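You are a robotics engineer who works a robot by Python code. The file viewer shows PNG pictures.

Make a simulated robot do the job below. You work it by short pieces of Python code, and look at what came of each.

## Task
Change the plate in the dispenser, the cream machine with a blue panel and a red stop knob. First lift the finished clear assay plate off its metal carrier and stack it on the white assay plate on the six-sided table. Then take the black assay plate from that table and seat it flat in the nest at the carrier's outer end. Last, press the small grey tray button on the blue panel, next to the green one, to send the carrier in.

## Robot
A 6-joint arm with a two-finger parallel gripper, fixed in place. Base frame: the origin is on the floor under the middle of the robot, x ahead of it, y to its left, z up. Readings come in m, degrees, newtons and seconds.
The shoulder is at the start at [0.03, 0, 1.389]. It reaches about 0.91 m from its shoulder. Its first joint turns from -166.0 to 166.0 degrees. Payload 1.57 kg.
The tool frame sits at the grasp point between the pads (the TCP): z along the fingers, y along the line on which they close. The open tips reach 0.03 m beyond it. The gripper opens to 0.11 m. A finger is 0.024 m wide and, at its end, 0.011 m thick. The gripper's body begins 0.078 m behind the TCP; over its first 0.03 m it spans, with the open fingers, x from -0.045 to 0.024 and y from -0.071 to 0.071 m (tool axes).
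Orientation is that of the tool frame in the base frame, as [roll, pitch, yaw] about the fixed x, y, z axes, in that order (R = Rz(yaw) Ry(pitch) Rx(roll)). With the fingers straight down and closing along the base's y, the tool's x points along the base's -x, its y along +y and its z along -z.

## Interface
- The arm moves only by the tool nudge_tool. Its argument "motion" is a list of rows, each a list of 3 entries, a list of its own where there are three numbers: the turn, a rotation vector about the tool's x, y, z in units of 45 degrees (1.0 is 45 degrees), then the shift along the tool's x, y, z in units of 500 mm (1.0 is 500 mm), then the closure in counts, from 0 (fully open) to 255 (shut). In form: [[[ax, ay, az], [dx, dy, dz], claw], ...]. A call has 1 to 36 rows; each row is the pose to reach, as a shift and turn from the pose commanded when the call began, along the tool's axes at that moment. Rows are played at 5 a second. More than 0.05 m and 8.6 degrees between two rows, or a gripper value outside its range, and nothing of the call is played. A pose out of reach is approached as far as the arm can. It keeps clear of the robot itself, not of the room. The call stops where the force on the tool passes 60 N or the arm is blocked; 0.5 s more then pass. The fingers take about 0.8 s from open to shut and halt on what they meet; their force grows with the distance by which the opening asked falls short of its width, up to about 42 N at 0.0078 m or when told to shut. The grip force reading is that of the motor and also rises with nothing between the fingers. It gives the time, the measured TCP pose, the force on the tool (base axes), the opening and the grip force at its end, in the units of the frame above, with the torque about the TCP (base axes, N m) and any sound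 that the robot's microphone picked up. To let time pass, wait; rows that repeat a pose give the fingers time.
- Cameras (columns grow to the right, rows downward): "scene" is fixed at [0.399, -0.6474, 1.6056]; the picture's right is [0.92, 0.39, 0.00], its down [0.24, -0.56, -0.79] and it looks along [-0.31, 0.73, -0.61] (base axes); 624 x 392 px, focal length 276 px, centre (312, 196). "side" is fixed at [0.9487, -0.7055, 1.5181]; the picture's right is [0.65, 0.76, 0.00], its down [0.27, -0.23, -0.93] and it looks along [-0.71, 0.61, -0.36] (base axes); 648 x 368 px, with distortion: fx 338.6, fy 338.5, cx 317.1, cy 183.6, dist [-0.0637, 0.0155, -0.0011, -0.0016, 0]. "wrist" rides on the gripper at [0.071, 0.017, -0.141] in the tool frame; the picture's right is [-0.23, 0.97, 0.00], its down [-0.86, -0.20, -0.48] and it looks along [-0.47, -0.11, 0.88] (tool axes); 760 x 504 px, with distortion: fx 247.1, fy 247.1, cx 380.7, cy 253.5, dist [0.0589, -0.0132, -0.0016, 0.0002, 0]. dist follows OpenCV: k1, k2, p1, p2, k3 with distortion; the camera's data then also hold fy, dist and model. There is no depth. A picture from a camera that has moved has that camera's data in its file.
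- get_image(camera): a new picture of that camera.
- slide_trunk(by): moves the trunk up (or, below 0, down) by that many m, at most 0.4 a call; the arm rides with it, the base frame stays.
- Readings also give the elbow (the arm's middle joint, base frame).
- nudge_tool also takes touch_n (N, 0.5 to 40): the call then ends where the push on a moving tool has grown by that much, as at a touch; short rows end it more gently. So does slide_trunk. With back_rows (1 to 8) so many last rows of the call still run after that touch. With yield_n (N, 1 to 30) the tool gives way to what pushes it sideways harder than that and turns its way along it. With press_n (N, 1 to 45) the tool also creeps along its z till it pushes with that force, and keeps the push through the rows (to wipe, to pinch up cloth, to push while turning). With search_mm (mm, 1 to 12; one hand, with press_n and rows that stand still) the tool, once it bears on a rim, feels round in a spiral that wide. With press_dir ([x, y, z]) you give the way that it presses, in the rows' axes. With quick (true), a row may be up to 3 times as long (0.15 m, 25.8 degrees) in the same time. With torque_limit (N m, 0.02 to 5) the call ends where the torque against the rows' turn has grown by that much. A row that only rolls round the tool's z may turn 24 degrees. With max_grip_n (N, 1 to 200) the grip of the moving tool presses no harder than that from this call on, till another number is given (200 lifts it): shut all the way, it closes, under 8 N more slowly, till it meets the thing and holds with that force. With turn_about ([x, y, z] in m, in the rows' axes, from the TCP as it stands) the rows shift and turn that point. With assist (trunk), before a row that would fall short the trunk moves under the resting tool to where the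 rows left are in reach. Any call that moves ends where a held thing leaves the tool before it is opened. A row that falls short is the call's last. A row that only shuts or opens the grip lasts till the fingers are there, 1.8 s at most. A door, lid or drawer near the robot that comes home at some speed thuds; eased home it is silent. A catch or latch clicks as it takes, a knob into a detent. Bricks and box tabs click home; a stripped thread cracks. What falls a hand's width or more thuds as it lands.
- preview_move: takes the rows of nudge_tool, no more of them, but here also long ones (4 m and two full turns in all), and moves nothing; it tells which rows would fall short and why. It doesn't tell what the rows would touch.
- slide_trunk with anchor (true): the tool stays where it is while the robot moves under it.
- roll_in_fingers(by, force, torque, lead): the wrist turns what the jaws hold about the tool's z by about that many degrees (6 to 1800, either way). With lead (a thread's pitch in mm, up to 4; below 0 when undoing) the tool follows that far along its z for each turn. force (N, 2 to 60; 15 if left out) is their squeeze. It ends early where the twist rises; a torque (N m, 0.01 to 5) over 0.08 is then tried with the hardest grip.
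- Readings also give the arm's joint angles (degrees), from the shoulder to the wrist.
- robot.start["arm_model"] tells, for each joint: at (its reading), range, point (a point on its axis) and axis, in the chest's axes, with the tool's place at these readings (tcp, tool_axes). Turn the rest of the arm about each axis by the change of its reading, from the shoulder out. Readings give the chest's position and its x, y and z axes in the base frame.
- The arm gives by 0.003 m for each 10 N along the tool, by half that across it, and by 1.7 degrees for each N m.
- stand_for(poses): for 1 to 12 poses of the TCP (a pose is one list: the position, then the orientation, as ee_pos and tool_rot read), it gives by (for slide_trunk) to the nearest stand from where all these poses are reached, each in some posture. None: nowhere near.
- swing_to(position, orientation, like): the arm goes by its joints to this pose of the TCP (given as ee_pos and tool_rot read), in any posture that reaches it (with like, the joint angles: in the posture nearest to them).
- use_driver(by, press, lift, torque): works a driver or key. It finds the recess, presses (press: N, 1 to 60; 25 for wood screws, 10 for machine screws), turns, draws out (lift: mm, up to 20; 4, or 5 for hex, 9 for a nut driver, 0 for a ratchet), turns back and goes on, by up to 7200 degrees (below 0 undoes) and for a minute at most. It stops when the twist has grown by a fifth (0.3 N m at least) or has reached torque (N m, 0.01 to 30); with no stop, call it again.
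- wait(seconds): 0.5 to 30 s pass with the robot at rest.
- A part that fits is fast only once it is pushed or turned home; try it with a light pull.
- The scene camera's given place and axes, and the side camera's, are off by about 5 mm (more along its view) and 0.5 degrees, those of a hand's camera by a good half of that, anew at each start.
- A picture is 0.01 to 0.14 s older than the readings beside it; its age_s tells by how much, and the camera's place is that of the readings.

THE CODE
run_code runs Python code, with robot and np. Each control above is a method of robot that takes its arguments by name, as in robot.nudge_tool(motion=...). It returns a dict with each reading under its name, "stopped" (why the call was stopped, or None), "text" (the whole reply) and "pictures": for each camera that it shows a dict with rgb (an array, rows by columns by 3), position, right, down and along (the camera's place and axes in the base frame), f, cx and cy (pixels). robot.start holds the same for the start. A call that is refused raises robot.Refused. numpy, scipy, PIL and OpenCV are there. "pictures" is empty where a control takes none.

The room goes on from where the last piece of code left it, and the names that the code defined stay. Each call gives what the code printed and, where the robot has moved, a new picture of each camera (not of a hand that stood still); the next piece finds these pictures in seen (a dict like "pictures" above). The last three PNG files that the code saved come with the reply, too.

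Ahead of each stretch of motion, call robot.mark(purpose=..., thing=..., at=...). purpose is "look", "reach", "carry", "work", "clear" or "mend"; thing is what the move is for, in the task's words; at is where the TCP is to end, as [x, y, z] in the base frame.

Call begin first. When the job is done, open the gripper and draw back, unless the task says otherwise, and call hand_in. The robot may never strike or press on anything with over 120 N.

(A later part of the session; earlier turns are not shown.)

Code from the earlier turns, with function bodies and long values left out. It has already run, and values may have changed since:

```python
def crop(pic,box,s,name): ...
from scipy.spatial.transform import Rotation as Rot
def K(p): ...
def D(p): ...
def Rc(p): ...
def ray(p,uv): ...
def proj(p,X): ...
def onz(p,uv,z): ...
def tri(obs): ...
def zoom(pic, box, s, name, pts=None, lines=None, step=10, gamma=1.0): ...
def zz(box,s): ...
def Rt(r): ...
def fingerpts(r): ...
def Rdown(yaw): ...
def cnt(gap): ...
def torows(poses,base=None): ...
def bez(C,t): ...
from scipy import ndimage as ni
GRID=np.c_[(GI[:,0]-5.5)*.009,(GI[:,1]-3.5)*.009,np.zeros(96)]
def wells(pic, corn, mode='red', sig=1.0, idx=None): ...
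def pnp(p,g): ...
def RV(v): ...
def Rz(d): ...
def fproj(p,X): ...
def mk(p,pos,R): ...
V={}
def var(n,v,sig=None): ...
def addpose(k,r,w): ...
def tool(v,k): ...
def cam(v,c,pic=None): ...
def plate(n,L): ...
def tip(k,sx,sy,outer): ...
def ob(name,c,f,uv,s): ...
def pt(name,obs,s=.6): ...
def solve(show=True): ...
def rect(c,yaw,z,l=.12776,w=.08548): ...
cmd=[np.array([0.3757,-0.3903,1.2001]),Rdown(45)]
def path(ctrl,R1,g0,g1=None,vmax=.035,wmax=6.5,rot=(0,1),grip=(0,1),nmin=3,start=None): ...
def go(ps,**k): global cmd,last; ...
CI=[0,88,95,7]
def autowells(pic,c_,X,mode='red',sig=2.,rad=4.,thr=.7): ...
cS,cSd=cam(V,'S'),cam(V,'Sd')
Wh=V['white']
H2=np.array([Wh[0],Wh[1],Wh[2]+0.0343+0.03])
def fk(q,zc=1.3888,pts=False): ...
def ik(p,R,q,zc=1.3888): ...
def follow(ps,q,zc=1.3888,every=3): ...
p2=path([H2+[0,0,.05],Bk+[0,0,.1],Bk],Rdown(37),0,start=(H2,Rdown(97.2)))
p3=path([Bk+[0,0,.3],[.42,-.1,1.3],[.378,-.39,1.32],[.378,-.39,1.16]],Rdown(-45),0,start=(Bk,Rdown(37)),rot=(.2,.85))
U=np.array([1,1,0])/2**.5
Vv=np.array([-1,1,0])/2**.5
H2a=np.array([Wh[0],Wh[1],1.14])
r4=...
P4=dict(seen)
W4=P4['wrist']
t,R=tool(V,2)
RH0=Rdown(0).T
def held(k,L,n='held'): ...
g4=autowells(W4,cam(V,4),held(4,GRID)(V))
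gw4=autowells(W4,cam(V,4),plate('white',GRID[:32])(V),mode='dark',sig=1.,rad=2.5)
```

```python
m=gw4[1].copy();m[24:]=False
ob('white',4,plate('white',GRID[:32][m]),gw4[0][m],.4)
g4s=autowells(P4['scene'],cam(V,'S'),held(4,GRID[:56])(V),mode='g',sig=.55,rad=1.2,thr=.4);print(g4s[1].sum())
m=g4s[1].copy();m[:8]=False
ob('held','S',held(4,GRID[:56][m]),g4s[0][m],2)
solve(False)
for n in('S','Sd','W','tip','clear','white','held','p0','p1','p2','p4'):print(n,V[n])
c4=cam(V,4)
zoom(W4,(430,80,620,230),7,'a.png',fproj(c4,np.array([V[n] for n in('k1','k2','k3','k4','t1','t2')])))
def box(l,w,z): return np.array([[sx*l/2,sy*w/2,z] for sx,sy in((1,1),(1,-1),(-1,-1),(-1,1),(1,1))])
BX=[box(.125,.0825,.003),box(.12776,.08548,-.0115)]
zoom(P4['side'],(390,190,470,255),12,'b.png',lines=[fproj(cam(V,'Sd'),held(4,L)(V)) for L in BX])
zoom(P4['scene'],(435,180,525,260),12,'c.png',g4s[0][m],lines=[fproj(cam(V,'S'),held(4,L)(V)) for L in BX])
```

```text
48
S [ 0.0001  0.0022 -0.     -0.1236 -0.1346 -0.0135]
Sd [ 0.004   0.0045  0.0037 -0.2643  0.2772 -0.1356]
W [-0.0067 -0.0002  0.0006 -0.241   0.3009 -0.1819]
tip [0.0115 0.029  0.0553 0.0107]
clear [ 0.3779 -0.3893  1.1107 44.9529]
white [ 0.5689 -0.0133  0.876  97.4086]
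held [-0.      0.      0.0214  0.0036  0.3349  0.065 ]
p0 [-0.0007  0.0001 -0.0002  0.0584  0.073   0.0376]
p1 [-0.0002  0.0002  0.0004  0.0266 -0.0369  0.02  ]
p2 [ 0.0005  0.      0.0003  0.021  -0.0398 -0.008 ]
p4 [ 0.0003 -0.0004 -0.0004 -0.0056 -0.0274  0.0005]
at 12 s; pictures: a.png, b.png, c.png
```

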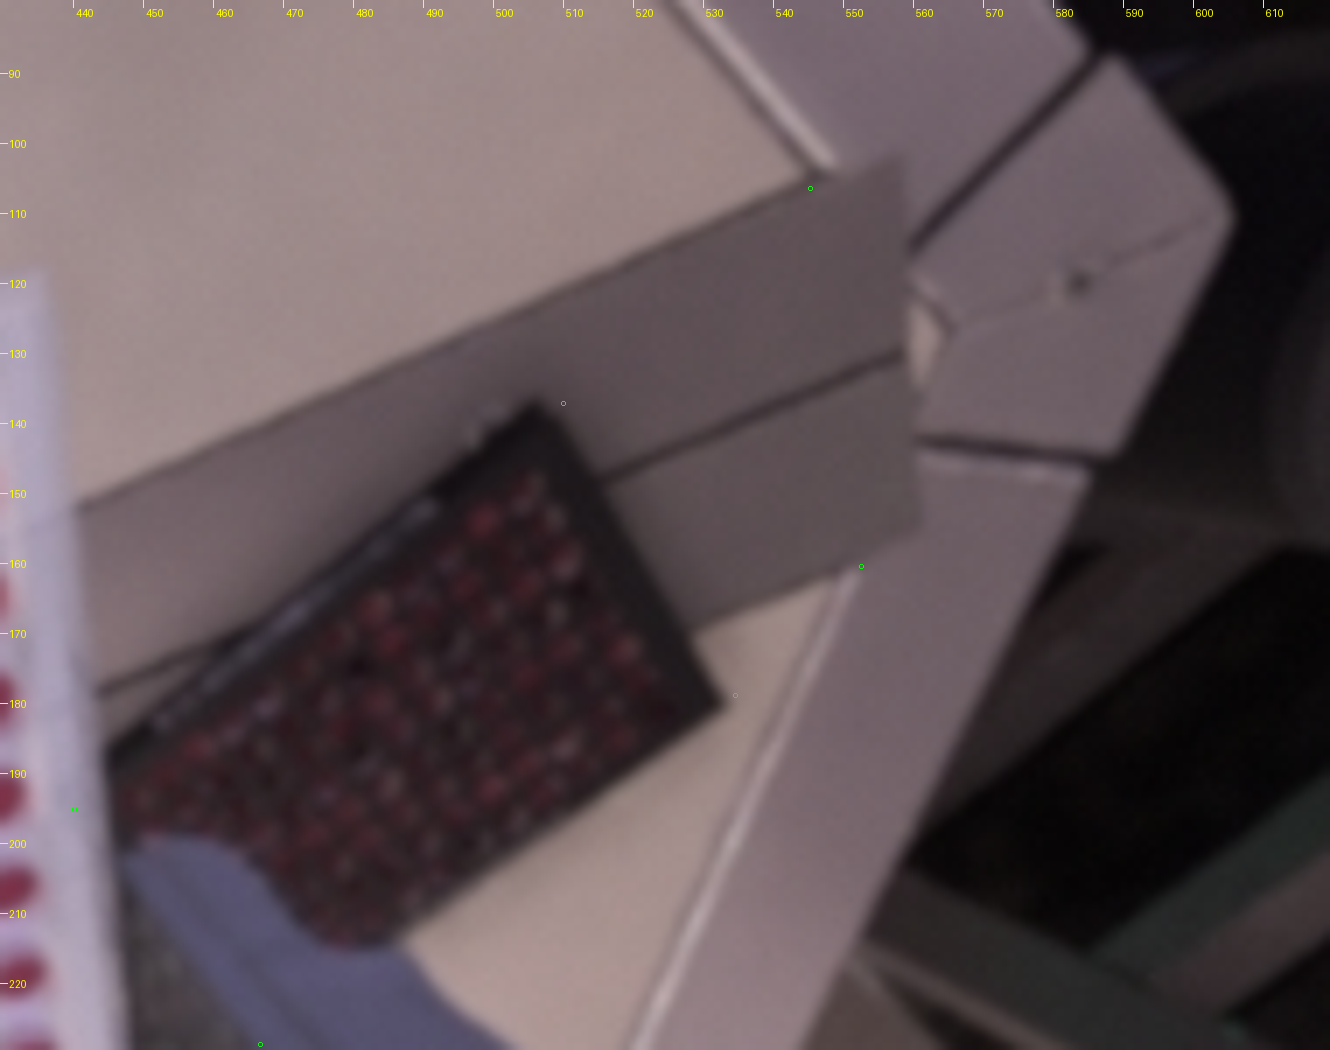

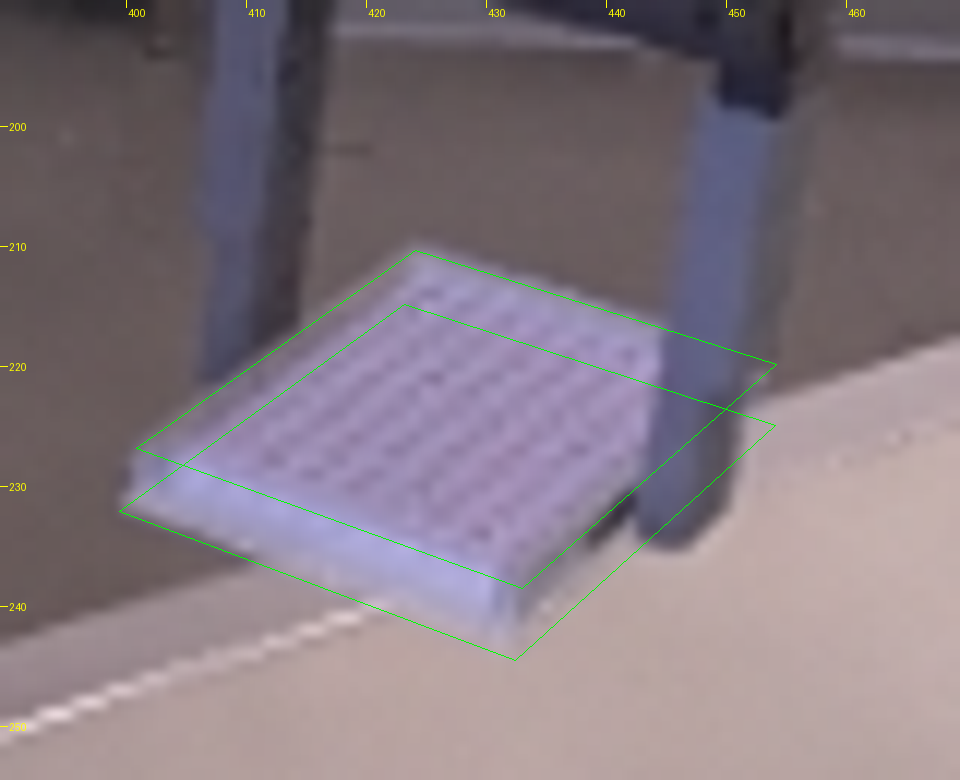

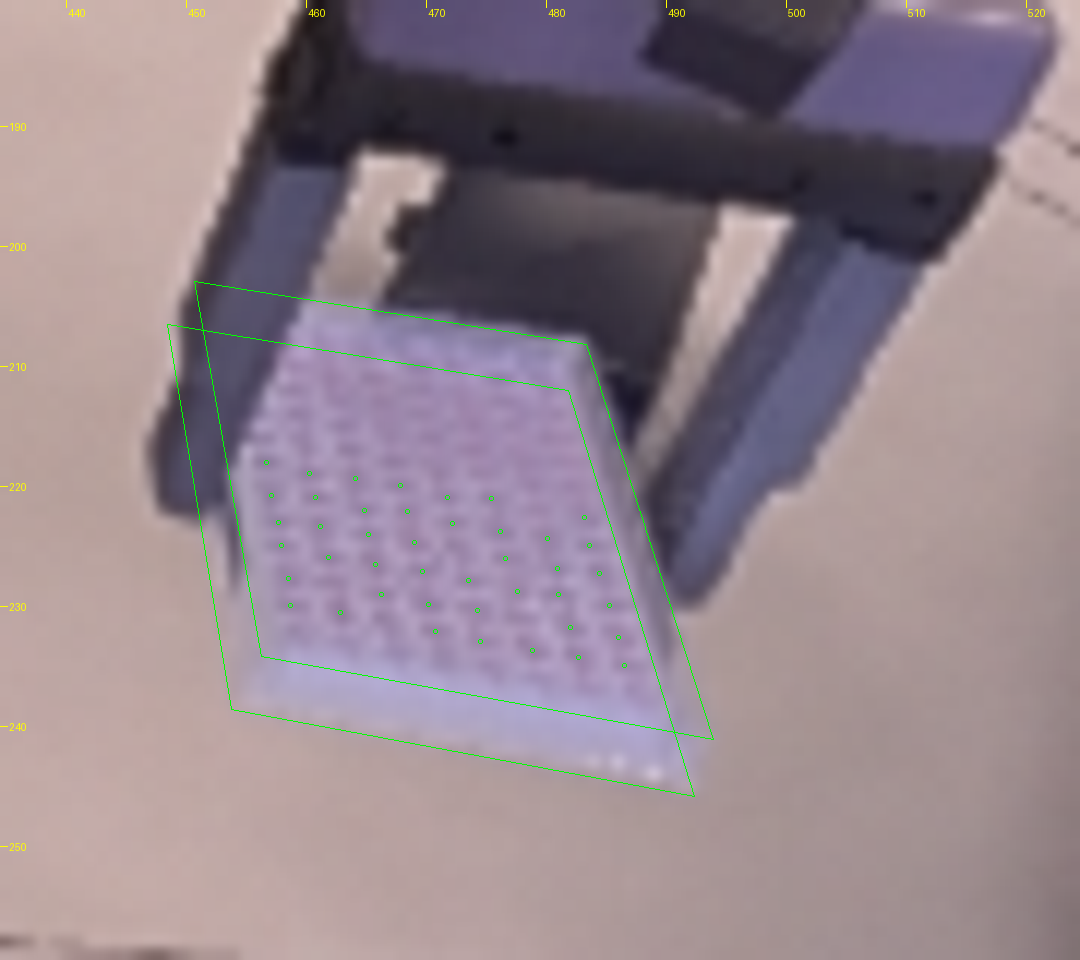

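```python
r5=robot.slide_trunk(by=-0.2);print(r5['text']);last=r5;cmd[0]=cmd[0]-[0,0,.2]
```

```text
clock: 15.2
ee_pos: [0.5702, -0.0128, 0.9408]
tool_rot: [180.0, 0.0, -82.9]
contact_force: [-0.5, 0.0, -0.7]
wrist_torque: [0.0, 0.03, -0.01]
finger_gap: 0.0847
gripper_force: 20.3
joint angles: [1.3, 50.7, 0.0, 83.8, -13.9, 53.2, -112.6]
elbow: [0.3163, -0.0066, 1.3782]
trunk travel left (down, up): [-0.182, 0.408]
chest position: [0.0008, -0.0001, 1.1905]
chest axes: [[1.0, 0.0, -0.0001], [0.0, 1.0, 0.0], [0.0001, 0.0, 1.0]]
at 15 s; pictures: scene, wrist, side
```

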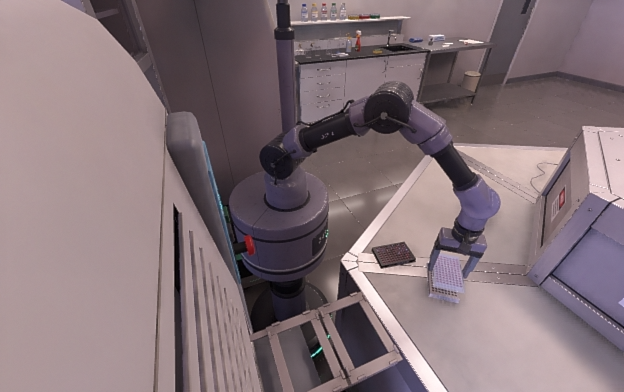

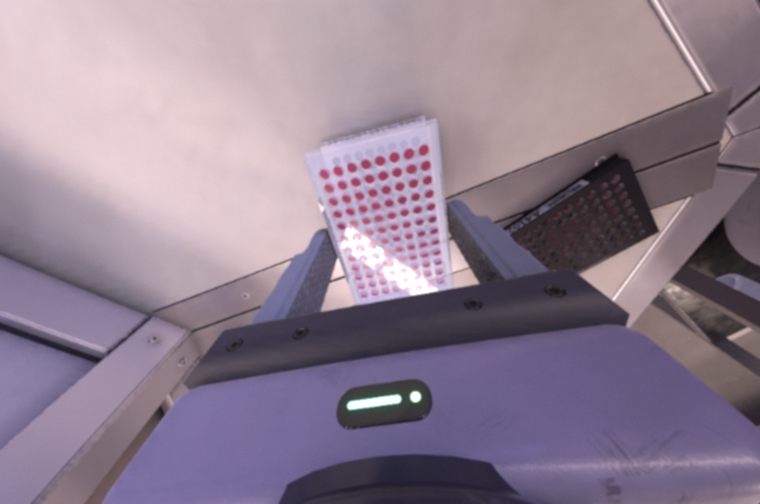

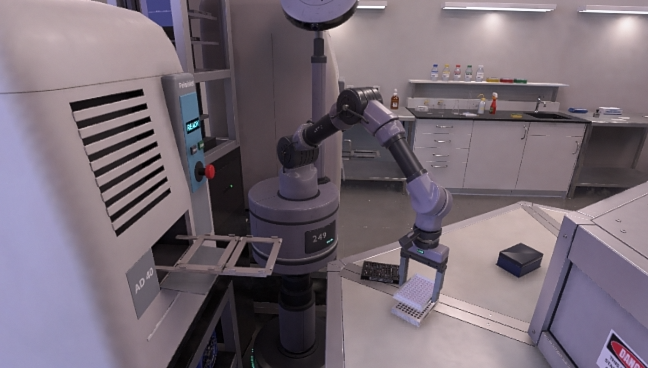

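```python
P5=dict(seen);W5=P5['wrist'];addpose(5,r5,W5)
g5=autowells(W5,cam(V,5),held(5,GRID)(V));ob('held',5,held(5,GRID[g5[1]]),g5[0][g5[1]],.5)
def peaks(pic,q,mode='dark',sig=2.,rad=3.):
    im=pic['rgb'].astype(float);f={'dark':-im.mean(2),'r':-im[...,0]}[mode]
    f=ni.gaussian_filter(f,sig);co=ni.spline_filter(f);o=np.arange(-rad,rad+.01,.1);XX,Y=np.meshgrid(o,o);out=[]
    for u,v in q:
        val=ni.map_coordinates(co,[v+Y,u+XX],prefilter=False);k=val.argmax();out.append([u+XX.flat[k],v+Y.flat[k]])
    return np.array(out)
c5=cam(V,5);qq=fproj(c5,plate('white',GRID[:8])(V))
zoom(W5,(295,105,450,195),9,'a.png',qq)
zoom(P5['side'],(380,255,460,335),12,'b.png',lines=[fproj(cam(V,'Sd'),held(5,L)(V)) for L in BX])
zoom(W5,(490,70,750,280),5,'c.png',fproj(c5,np.array([V[n] for n in('k1','k2','k3','k4','t1','t2')])),gamma=.7)
```

```text
at 15 s; pictures: a.png, b.png, c.png
```

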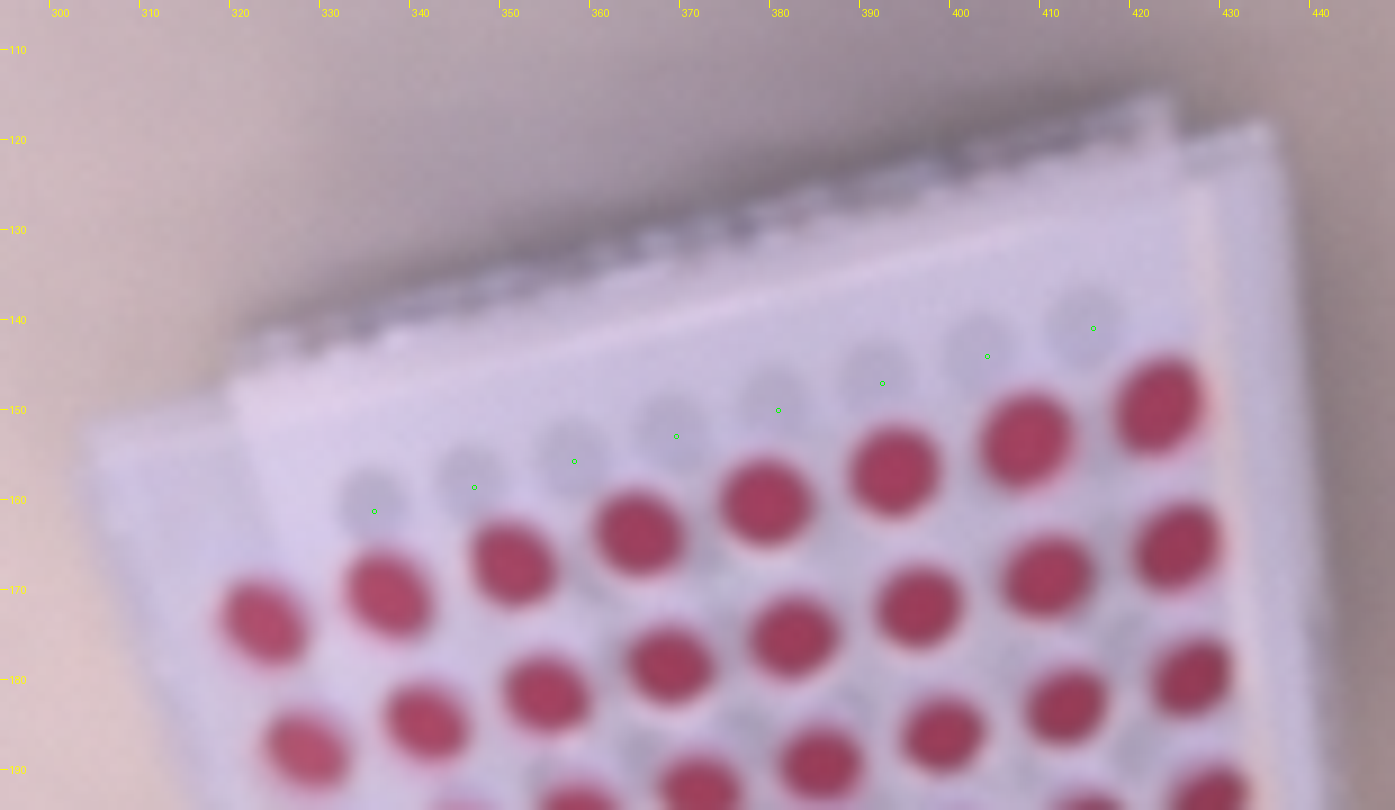

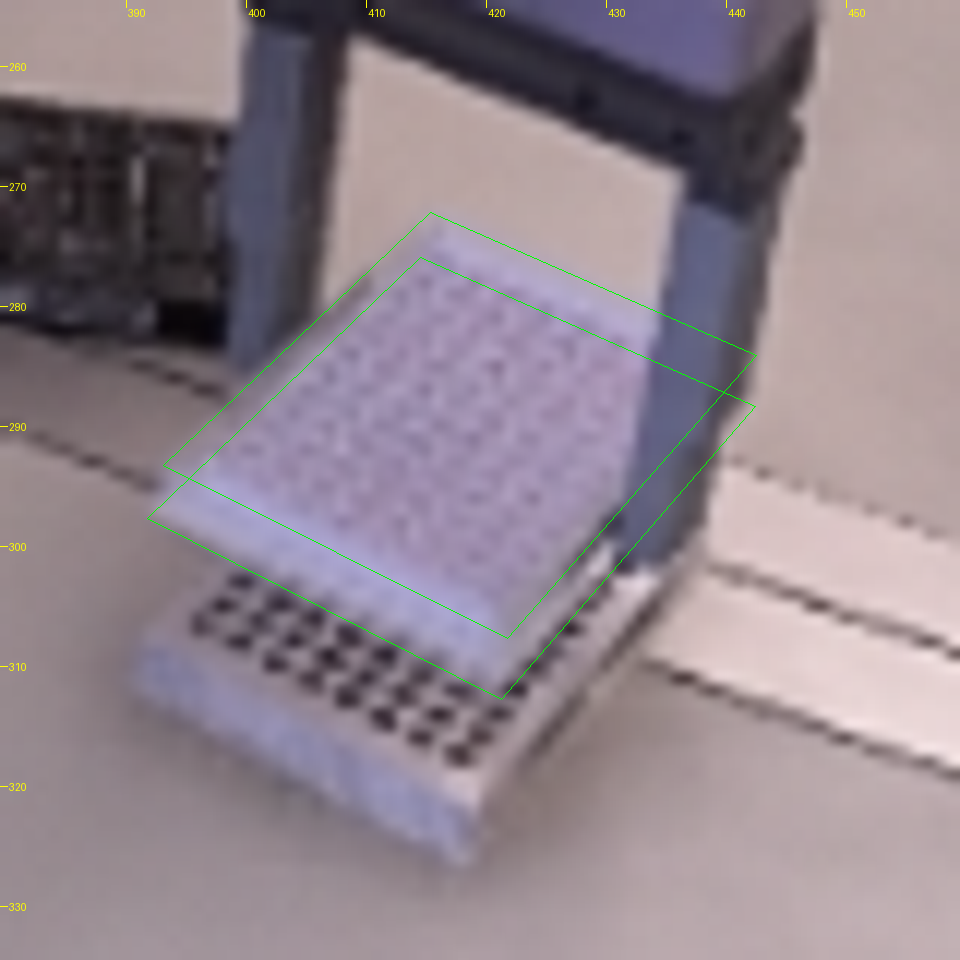

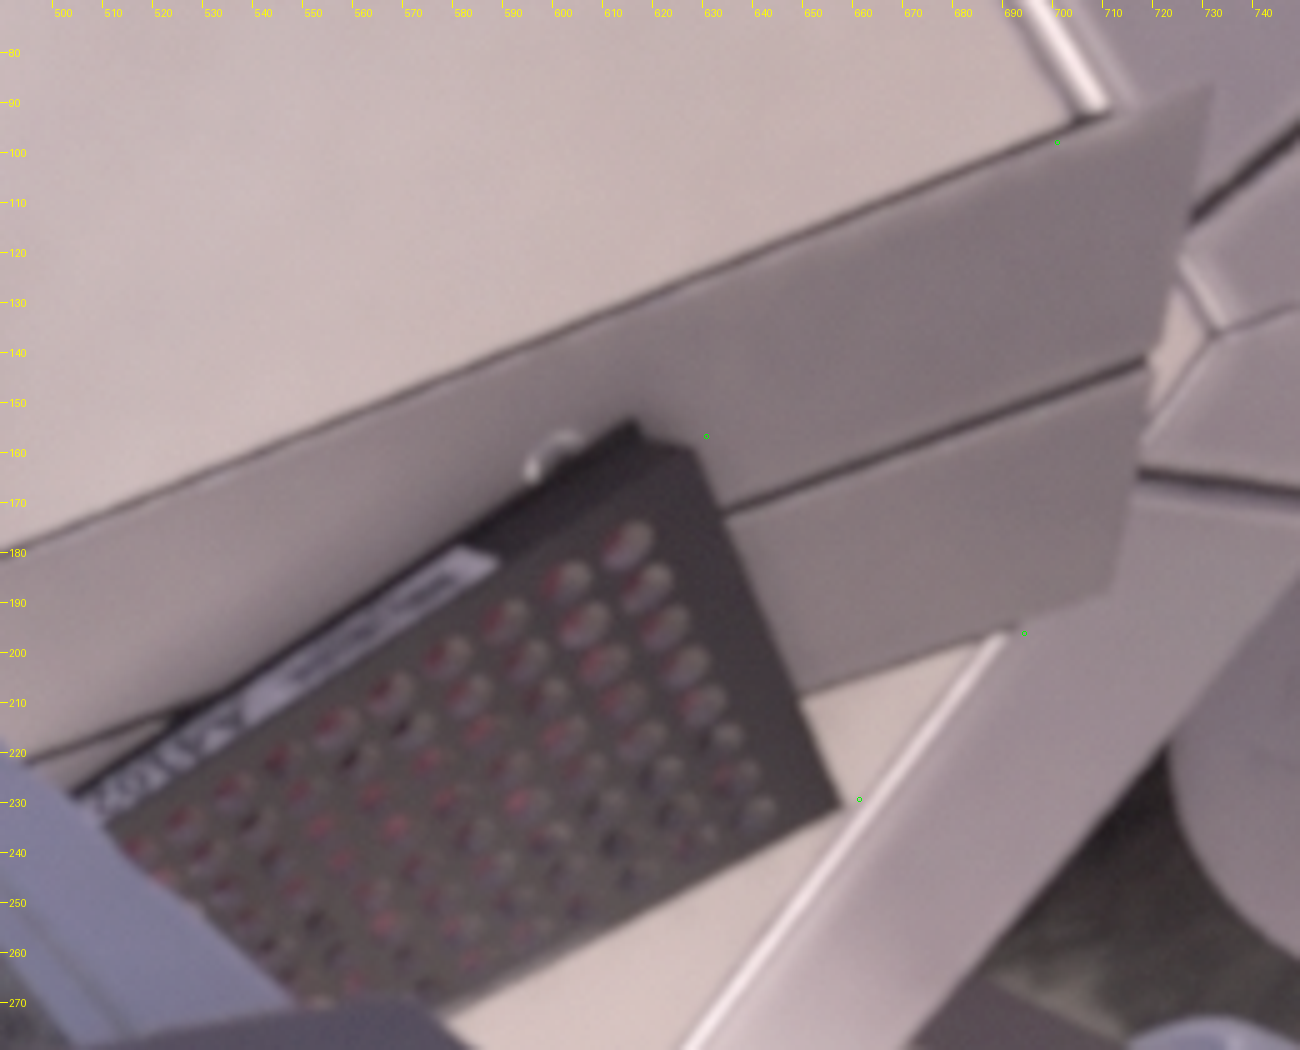

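```python
z5=zz((295,105),9)
ob('white',5,plate('white',GRID[:8]),[z5(*q) for q in[(372,505),(470,482),(572,457),(673,432),(774,406),(877,380),(980,353),(1086,325)]],.5)
solve(False)
for n in('W','white','held','p4','p5'):print(n,V[n])
t,R=tool(V,5);hc=held(5,[0,0,0])(V)[0];hx=held(5,[1,0,0])(V)[0]-hc;hy=np.degrees(np.arctan2(hx[1],hx[0]))
dxy=V['white'][:2]-hc[:2];dyaw=V['white'][3]-hy;gap=hc[2]-.0118-V['white'][2]
print(t,hc,hy,dxy,dyaw,gap)
assert np.abs(dxy).max()<.004 and abs(dyaw)<1 and .02<gap<.04
A=cmd[0]+np.r_[dxy,-(gap-.006)];RA=Rz(dyaw)@cmd[1]
ps=path([A+[0,0,.008],A],RA,255,vmax=.006)
ps+=[(A-[0,0,.0015*i],RA,255) for i in range(1,10)]
r6=go(ps,touch_n=3)
```

```text
W [-0.0066 -0.0002  0.0007 -0.236   0.271  -0.1921]
white [ 0.5692 -0.0134  0.875  97.3552]
held [-0.      0.      0.0216  0.0235  0.3919  0.0654]
p4 [ 0.0004 -0.0005 -0.0006 -0.0084 -0.0358 -0.0016]
p5 [-0.0001  0.0002  0.0002  0.0008  0.002   0.0024]
[ 0.5702 -0.0123  0.9414] [ 0.5701 -0.0122  0.9199] 97.02481240270136 [-0.0009 -0.0011] 0.33034501603954425 0.033066931762637086
clock: 18.9
ee_pos: [0.57, -0.0128, 0.9058]
tool_rot: [179.9, 0.2, -82.5]
contact_force: [0.6, 0.0, 0.6]
wrist_torque: [0.05, -0.04, -0.01]
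finger_gap: 0.0847
gripper_force: 20.2
joint angles: [1.5, 54.5, 0.0, 83.6, -12.5, 48.8, -112.1]
elbow: [0.3292, -0.0046, 1.3589]
joints allow a turn about the tool's z of: [280.0, -60.0]
trunk travel left (down, up): [-0.183, 0.407]
chest position: [0.0007, -0.0001, 1.1904]
chest axes: [[1.0, 0.0, 0.0], [0.0, 1.0, 0.0], [0.0, 0.0, 1.0]]
stopped in row 16: the force on the tool changed by as much as was asked; the commanded pose now lies on the row's line, as far along as the tool got
stopped: stopped in row 16: the force on the tool changed by as much as was asked; the commanded pose now lies on the row's line, as far along as the tool got cmd [ 0.57   -0.0128  0.9058]
at 19 s; pictures: scene, wrist, side
```

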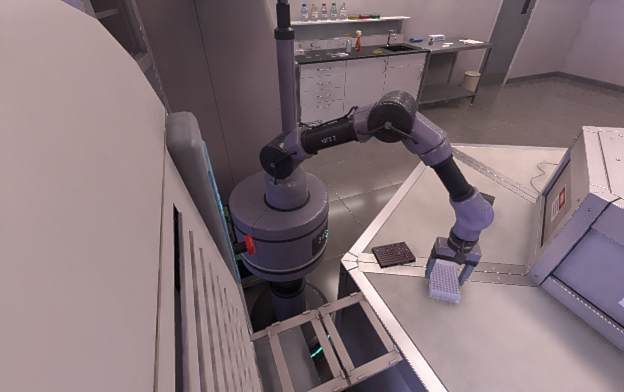

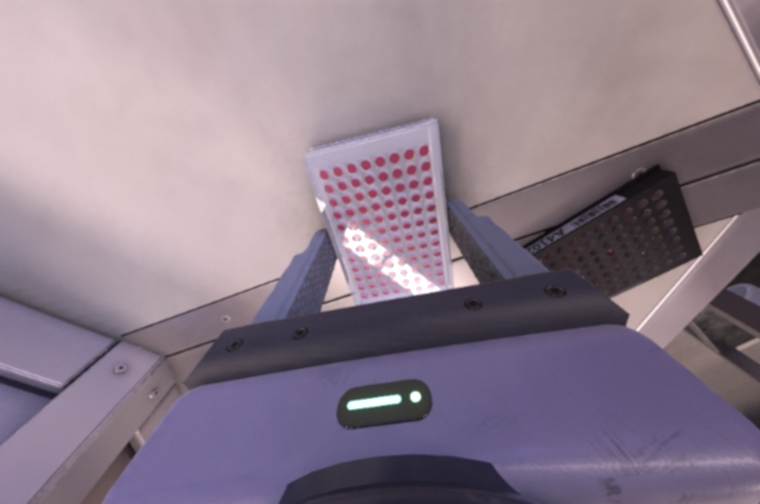

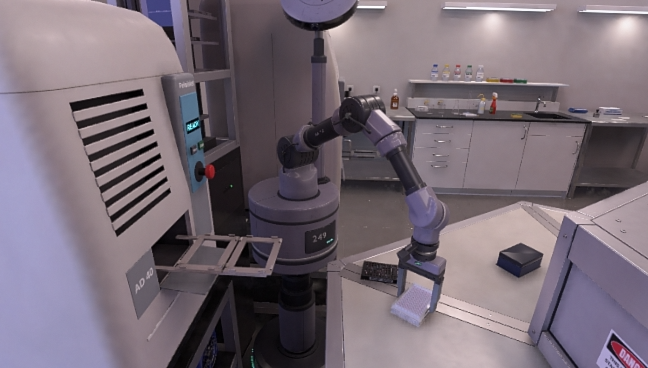

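```python
P6=dict(seen);W6=P6['wrist'];addpose(6,r6,W6);print(len(ps),ps[15][0],tool(V,6)[0])
zoom(W6,(285,100,470,310),5,'a.png')
zoom(P6['side'],(380,265,460,335),12,'b.png')
zoom(P6['scene'],(410,245,490,315),12,'c.png')
```

```text
17 [ 0.5707 -0.0146  0.9009] [ 0.5699 -0.0134  0.9054]
at 19 s; pictures: a.png, b.png, c.png
```

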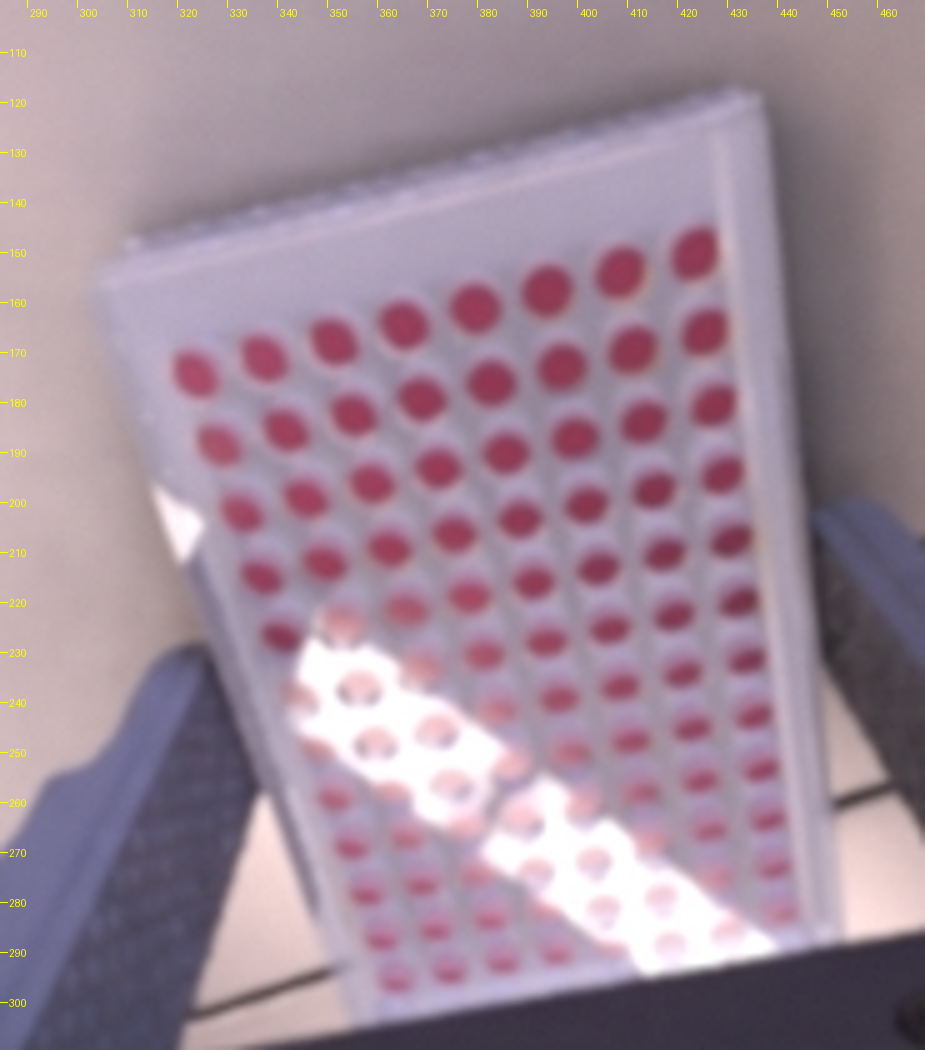

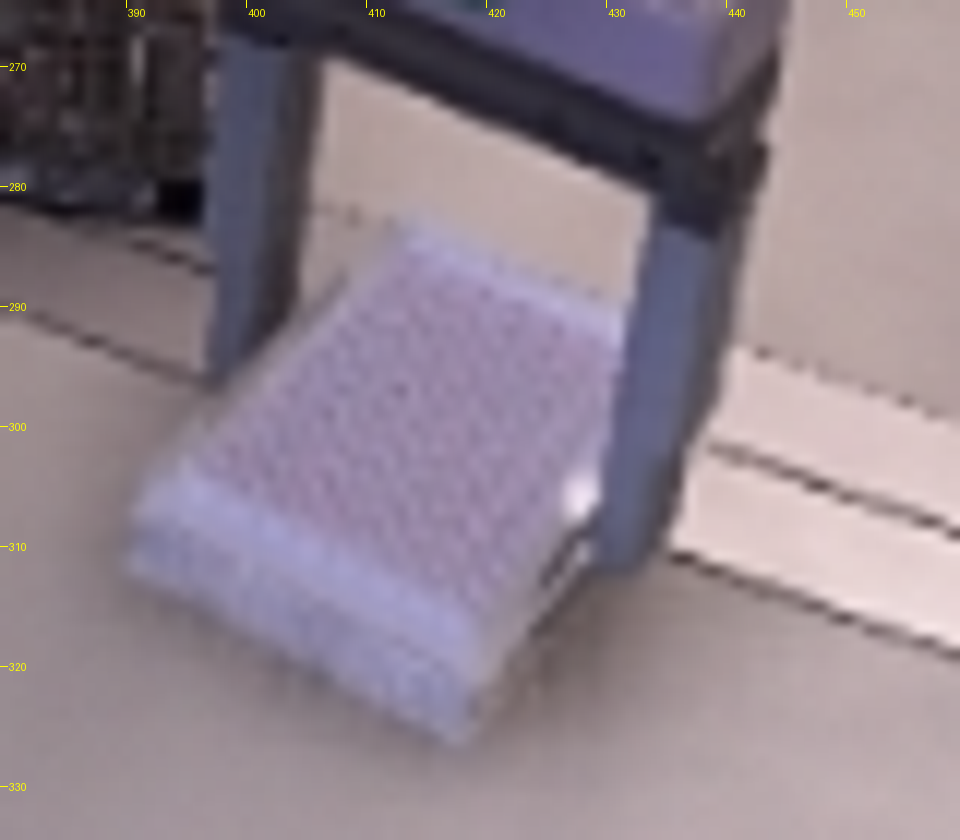

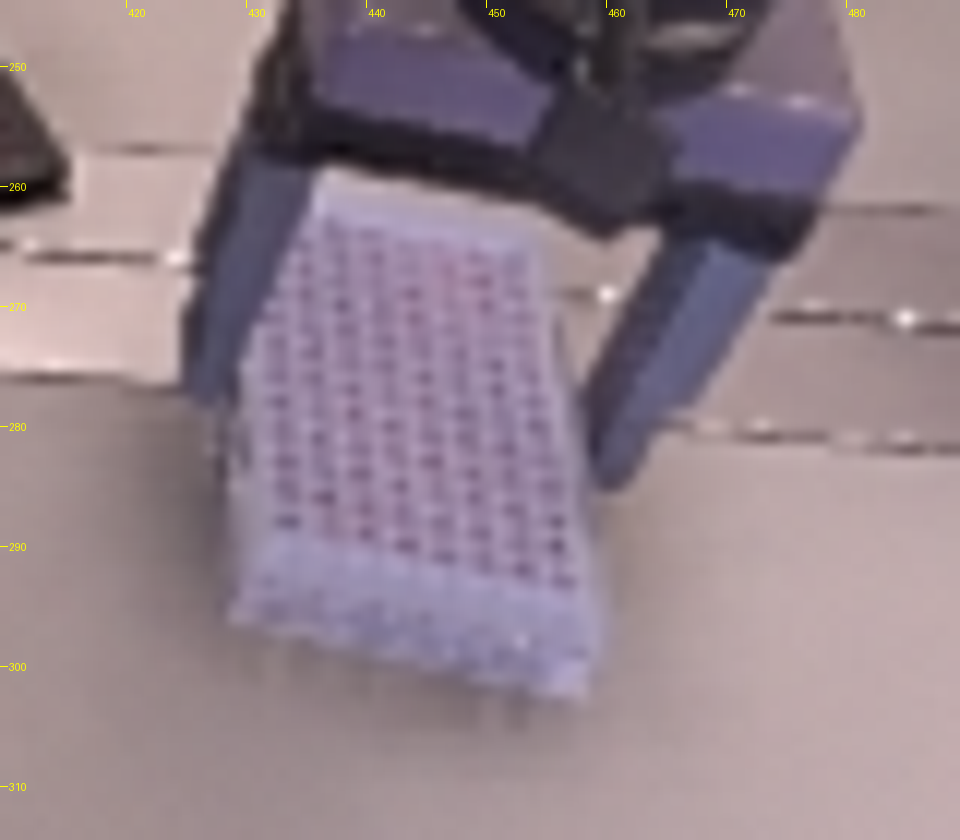

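```python
kk=np.array([V[n] for n in('k1','k2','k3','k4')]);kc=kk.mean(0);d=kk[1]-kk[0]+kk[2]-kk[3];ky=np.degrees(np.arctan2(d[1],d[0]));print(kc,ky)
cmd=[np.array([0.5696,-0.0134,0.9054]),Rdown(97.45)]
robot.mark(purpose='clear',thing='clear assay plate',at=[0.5696,-0.0134,0.95])
gO=cnt(.102)
go([(cmd[0],cmd[1],gO)])
HB=np.r_[kc[:2],0.935]
robot.mark(purpose='reach',thing='black assay plate',at=[float(kc[0]),float(kc[1]),0.893])
r7=go(path([cmd[0]+[0,0,.075],cmd[0]+[0,0,.085],HB+[0.02,0,.06],HB],Rdown(ky),gO,vmax=.03,wmax=7.5,rot=(.25,1)))
```

```text
[0.4104 0.0327 0.8756] 37.06417959634152
clock: 19.6
ee_pos: [0.57, -0.0128, 0.9059]
tool_rot: [179.9, 0.2, -82.5]
contact_force: [-0.5, -0.4, 0.7]
mean force: [-0.22, 0.13, 0.1]
wrist_torque: [0.02, 0.01, 0.01]
finger_gap: 0.1017
gripper_force: 0.0
joint angles: [1.5, 54.5, 0.0, 83.6, -12.5, 48.8, -112.1]
elbow: [0.3301, -0.0069, 1.3604]
joints allow a turn about the tool's z of: [280.0, -60.0]
trunk travel left (down, up): [-0.183, 0.407]
chest position: [0.0007, -0.0001, 1.1904]
chest axes: [[1.0, 0.0, 0.0], [0.0, 1.0, 0.0], [0.0, 0.0, 1.0]]
stopped: None cmd [ 0.5696 -0.0134  0.9054]
clock: 23.5
ee_pos: [0.4089, 0.0321, 0.9339]
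tool_rot: [-179.9, 0.3, -143.1]
contact_force: [-0.9, -0.1, -0.1]
wrist_torque: [-0.04, -0.03, -0.01]
finger_gap: 0.1017
gripper_force: 0.1
joint angles: [-4.8, 33.9, 0.0, 123.0, -6.6, 26.4, -39.0]
elbow: [0.2519, 0.0161, 1.4559]
joints allow a turn about the tool's z of: [210.0, -130.0]
trunk travel left (down, up): [-0.183, 0.407]
chest position: [0.0007, -0.0001, 1.1904]
chest axes: [[1.0, 0.0, 0.0], [0.0, 1.0, 0.0], [0.0, 0.0, 1.0]]
stopped: None cmd [0.4104 0.0327 0.935 ]
at 23 s; pictures: scene, wrist, side
```

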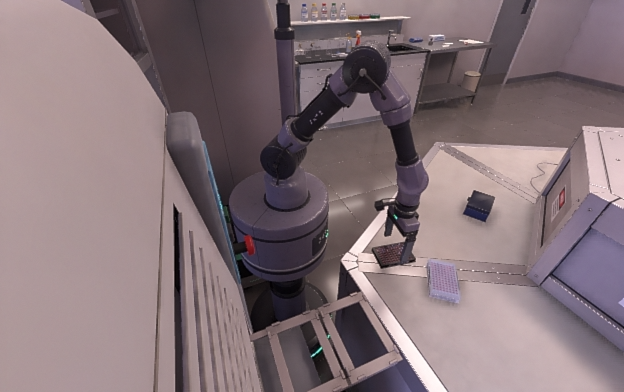

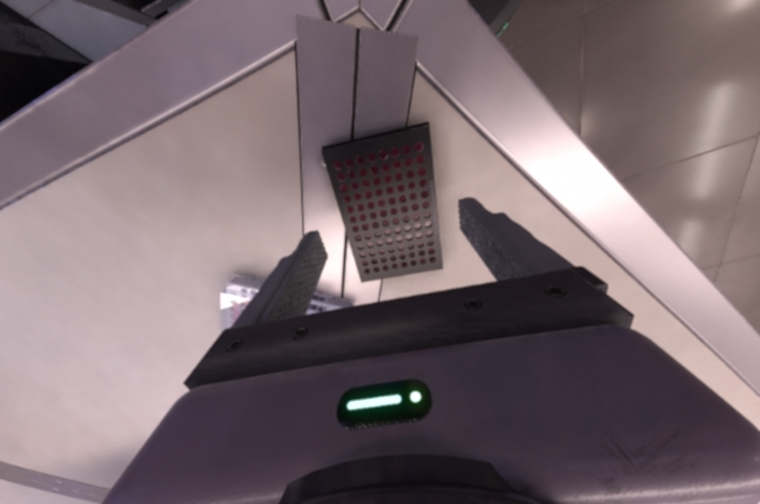

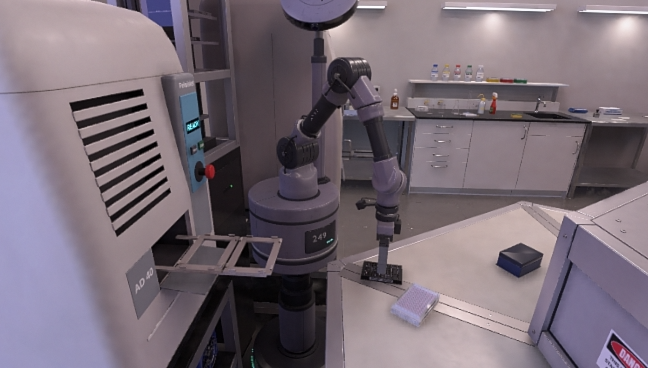

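```python
P7=dict(seen);W7=P7['wrist'];addpose(7,r7,W7)
var('black',[*kc,ky]);c7=cam(V,7)
zoom(W7,(300,105,470,295),6,'a.png',fproj(c7,plate('black',GRID)(V)),lines=[fproj(c7,plate('black',box(.125,.0825,0))(V))],gamma=.7)
zoom(W7,(205,255,375,335),8,'b.png')
zoom(P7['side'],(380,265,460,335),12,'c.png')
```

```text
at 23 s; pictures: a.png, b.png, c.png
```

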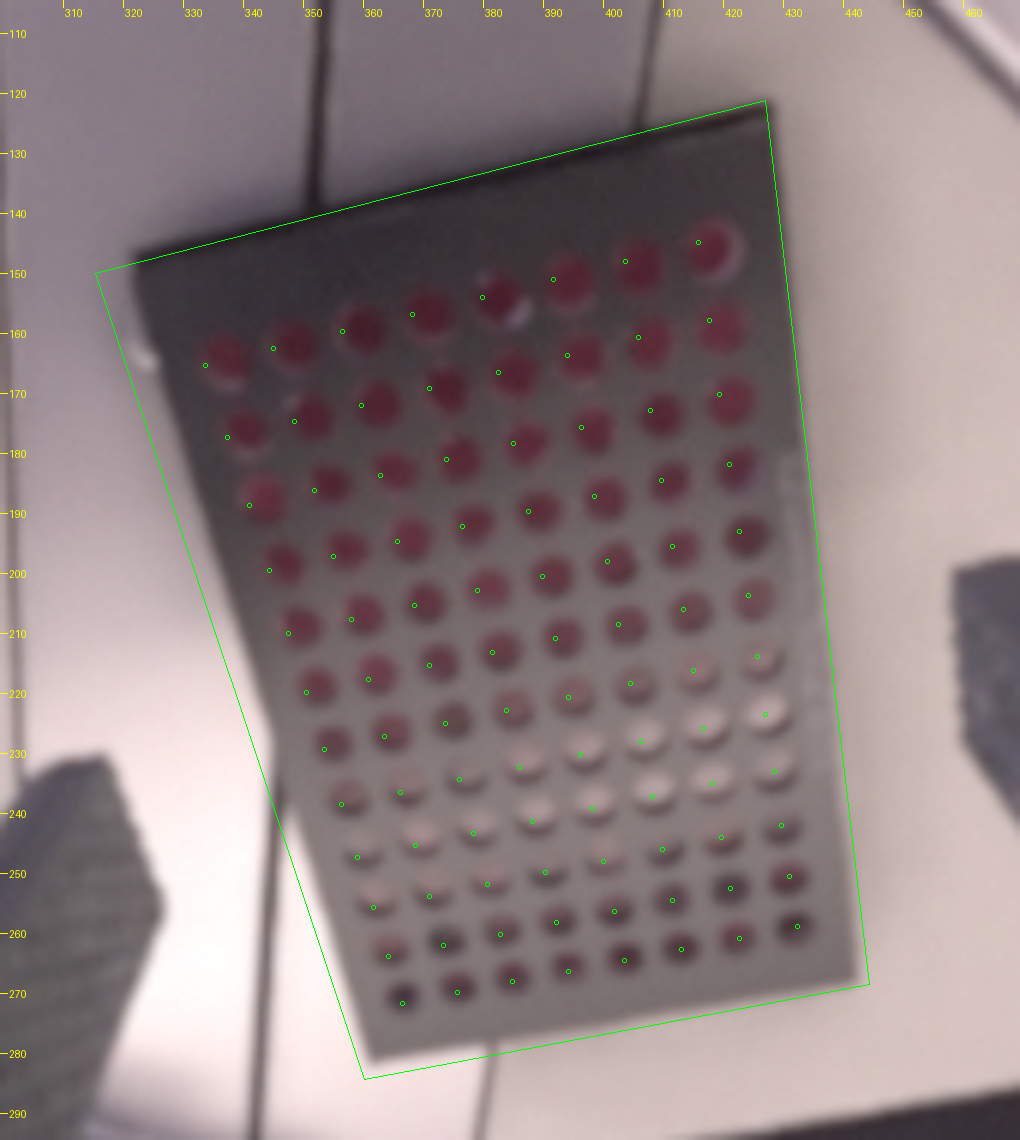

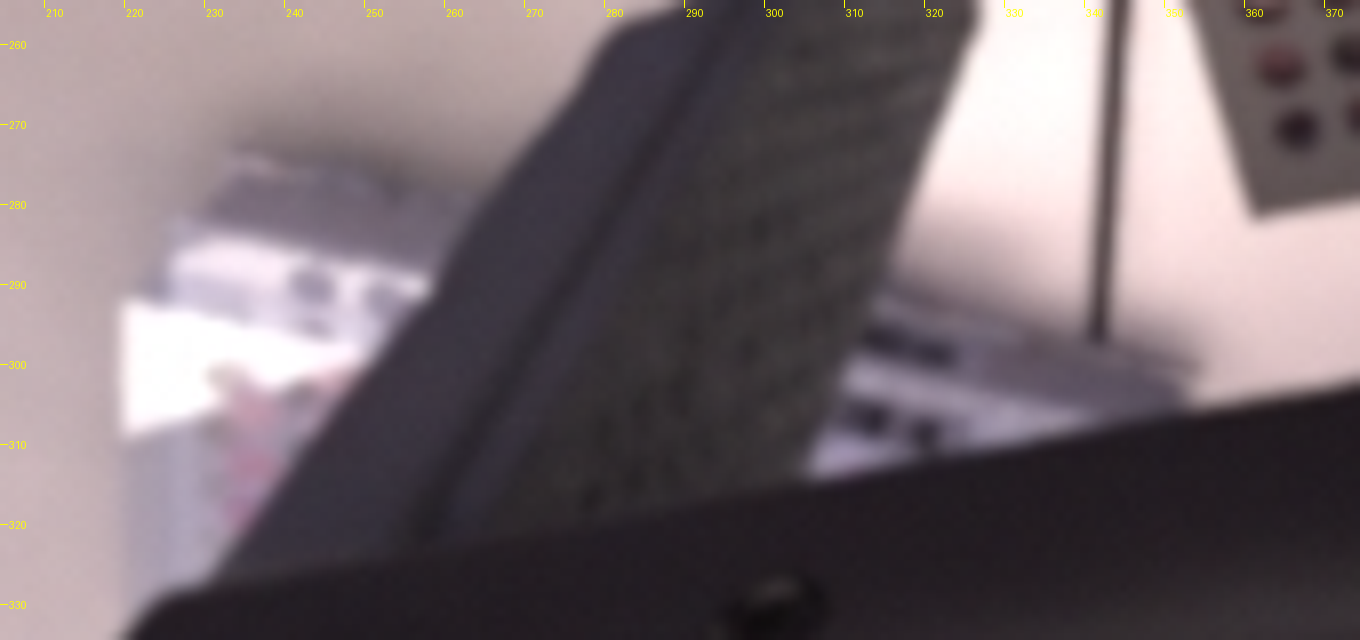

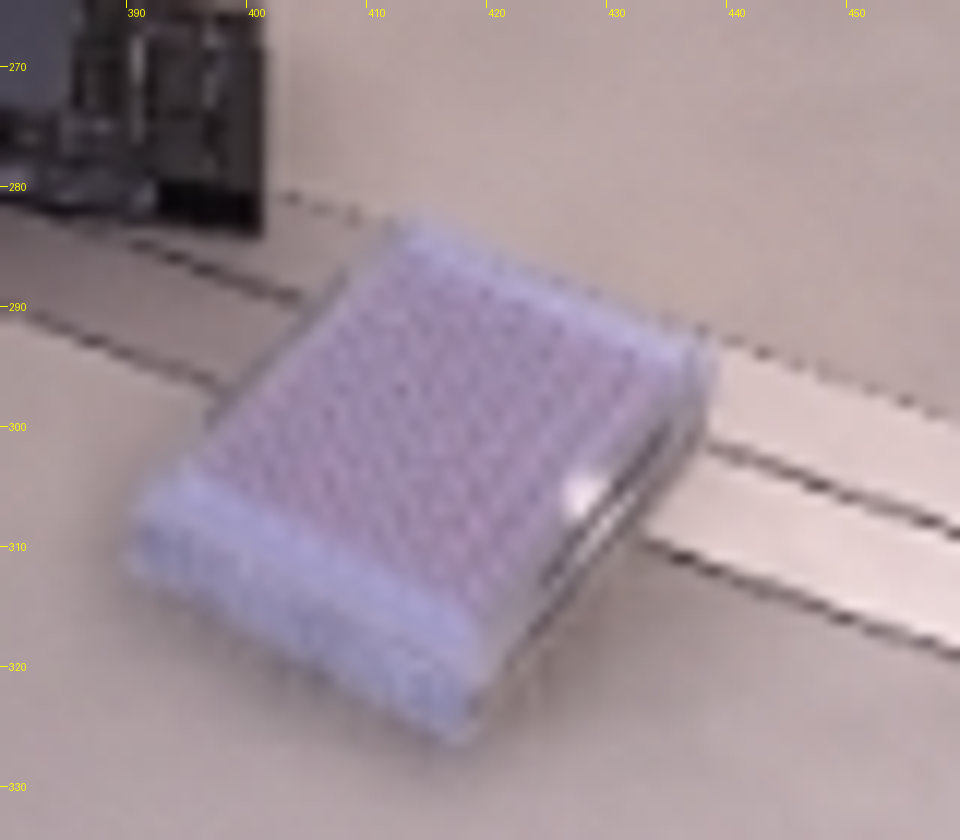

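```python
z7=zz((300,105),6);z5c=zz((490,70),5)
ids=[0,1,2,3,5,6,7,24,25,26,27,28,29,30,31,32,33,34,35,36,37,38,39,88,89,90,91,92,93,94,95]
px=[(228,361),(295,346),(362,330),(430,315),(570,281),(641,265),(712,248),(285,565),(347,551),(410,539),(474,524),(539,511),(606,498),(671,482),(738,468),(302,627),(363,615),(425,602),(488,589),(552,576),(615,563),(680,549),(747,536),(404,996),(458,986),(513,977),(569,967),(624,957),(681,948),(738,938),(795,927)]
ob('black',7,plate('black',GRID[ids]),[z7(*q) for q in px],.6)
var('top',[.124,.082,0.0005],[.002,.002,.001])
def bc(sx,sy): return lambda v:plate('black',[sx*v['top'][0]/2,sy*v['top'][1]/2,v['top'][2]])(v)
for c_,sx,sy,uv in[(7,1,-1,z7(369,1064)),(7,1,1,z7(858,981)),(5,-1,-1,z5c(695,449)),(5,-1,1,z5c(843,805)),(4,-1,1,zz((430,80),7)(728,707))]: ob('bc',c_,bc(sx,sy),uv,.5)
solve(False)
for n in('S','Sd','W','tip','clear','white','black','top','p7','grey','green','tab3','tab4','tab5','tab6'):print(n,V[n])
t,R=tool(V,7);print(t,Rot.from_matrix(R).as_euler('xyz',degrees=True))
c7=cam(V,7);BB=[box(*V['top']),box(.12776,.08548,V['top'][2]-.0144)]
zoom(W7,(300,105,470,295),6,'a.png',fproj(c7,plate('black',GRID)(V)),lines=[fproj(c7,plate('black',L)(V)) for L in BB],gamma=.7)
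zoom(W6,(510,150,720,310),5,'b.png',lines=[fproj(cam(V,6),plate('black',L)(V)) for L in BB],gamma=.7)
```

```text
S [ 0.      0.0018  0.0001 -0.182  -0.1139  0.0104]
Sd [ 0.0038  0.0042  0.0031 -0.3107  0.301  -0.0836]
W [-0.0065 -0.0003  0.0006 -0.2379  0.2444 -0.1864]
tip [0.0115 0.0291 0.0553 0.0107]
clear [ 0.3779 -0.3895  1.1106 44.933 ]
white [ 0.5693 -0.0134  0.875  97.3517]
black [ 0.4102  0.0339  0.8732 35.8837]
top [0.1227 0.08   0.0005]
p7 [-0.0002 -0.      0.0002 -0.0065  0.011  -0.0029]
grey [ 0.1652 -0.4155  1.2945]
green [ 0.131  -0.3827  1.2948]
tab3 [ 0.308  -0.3631  1.1041]
tab4 [ 0.3508 -0.3207  1.1046]
tab5 [ 0.4047 -0.4593  1.1033]
tab6 [ 0.4476 -0.4161  1.1023]
[0.4092 0.0319 0.9342] [-179.9212    0.2821 -143.099 ]
at 23 s; pictures: a.png, b.png
```

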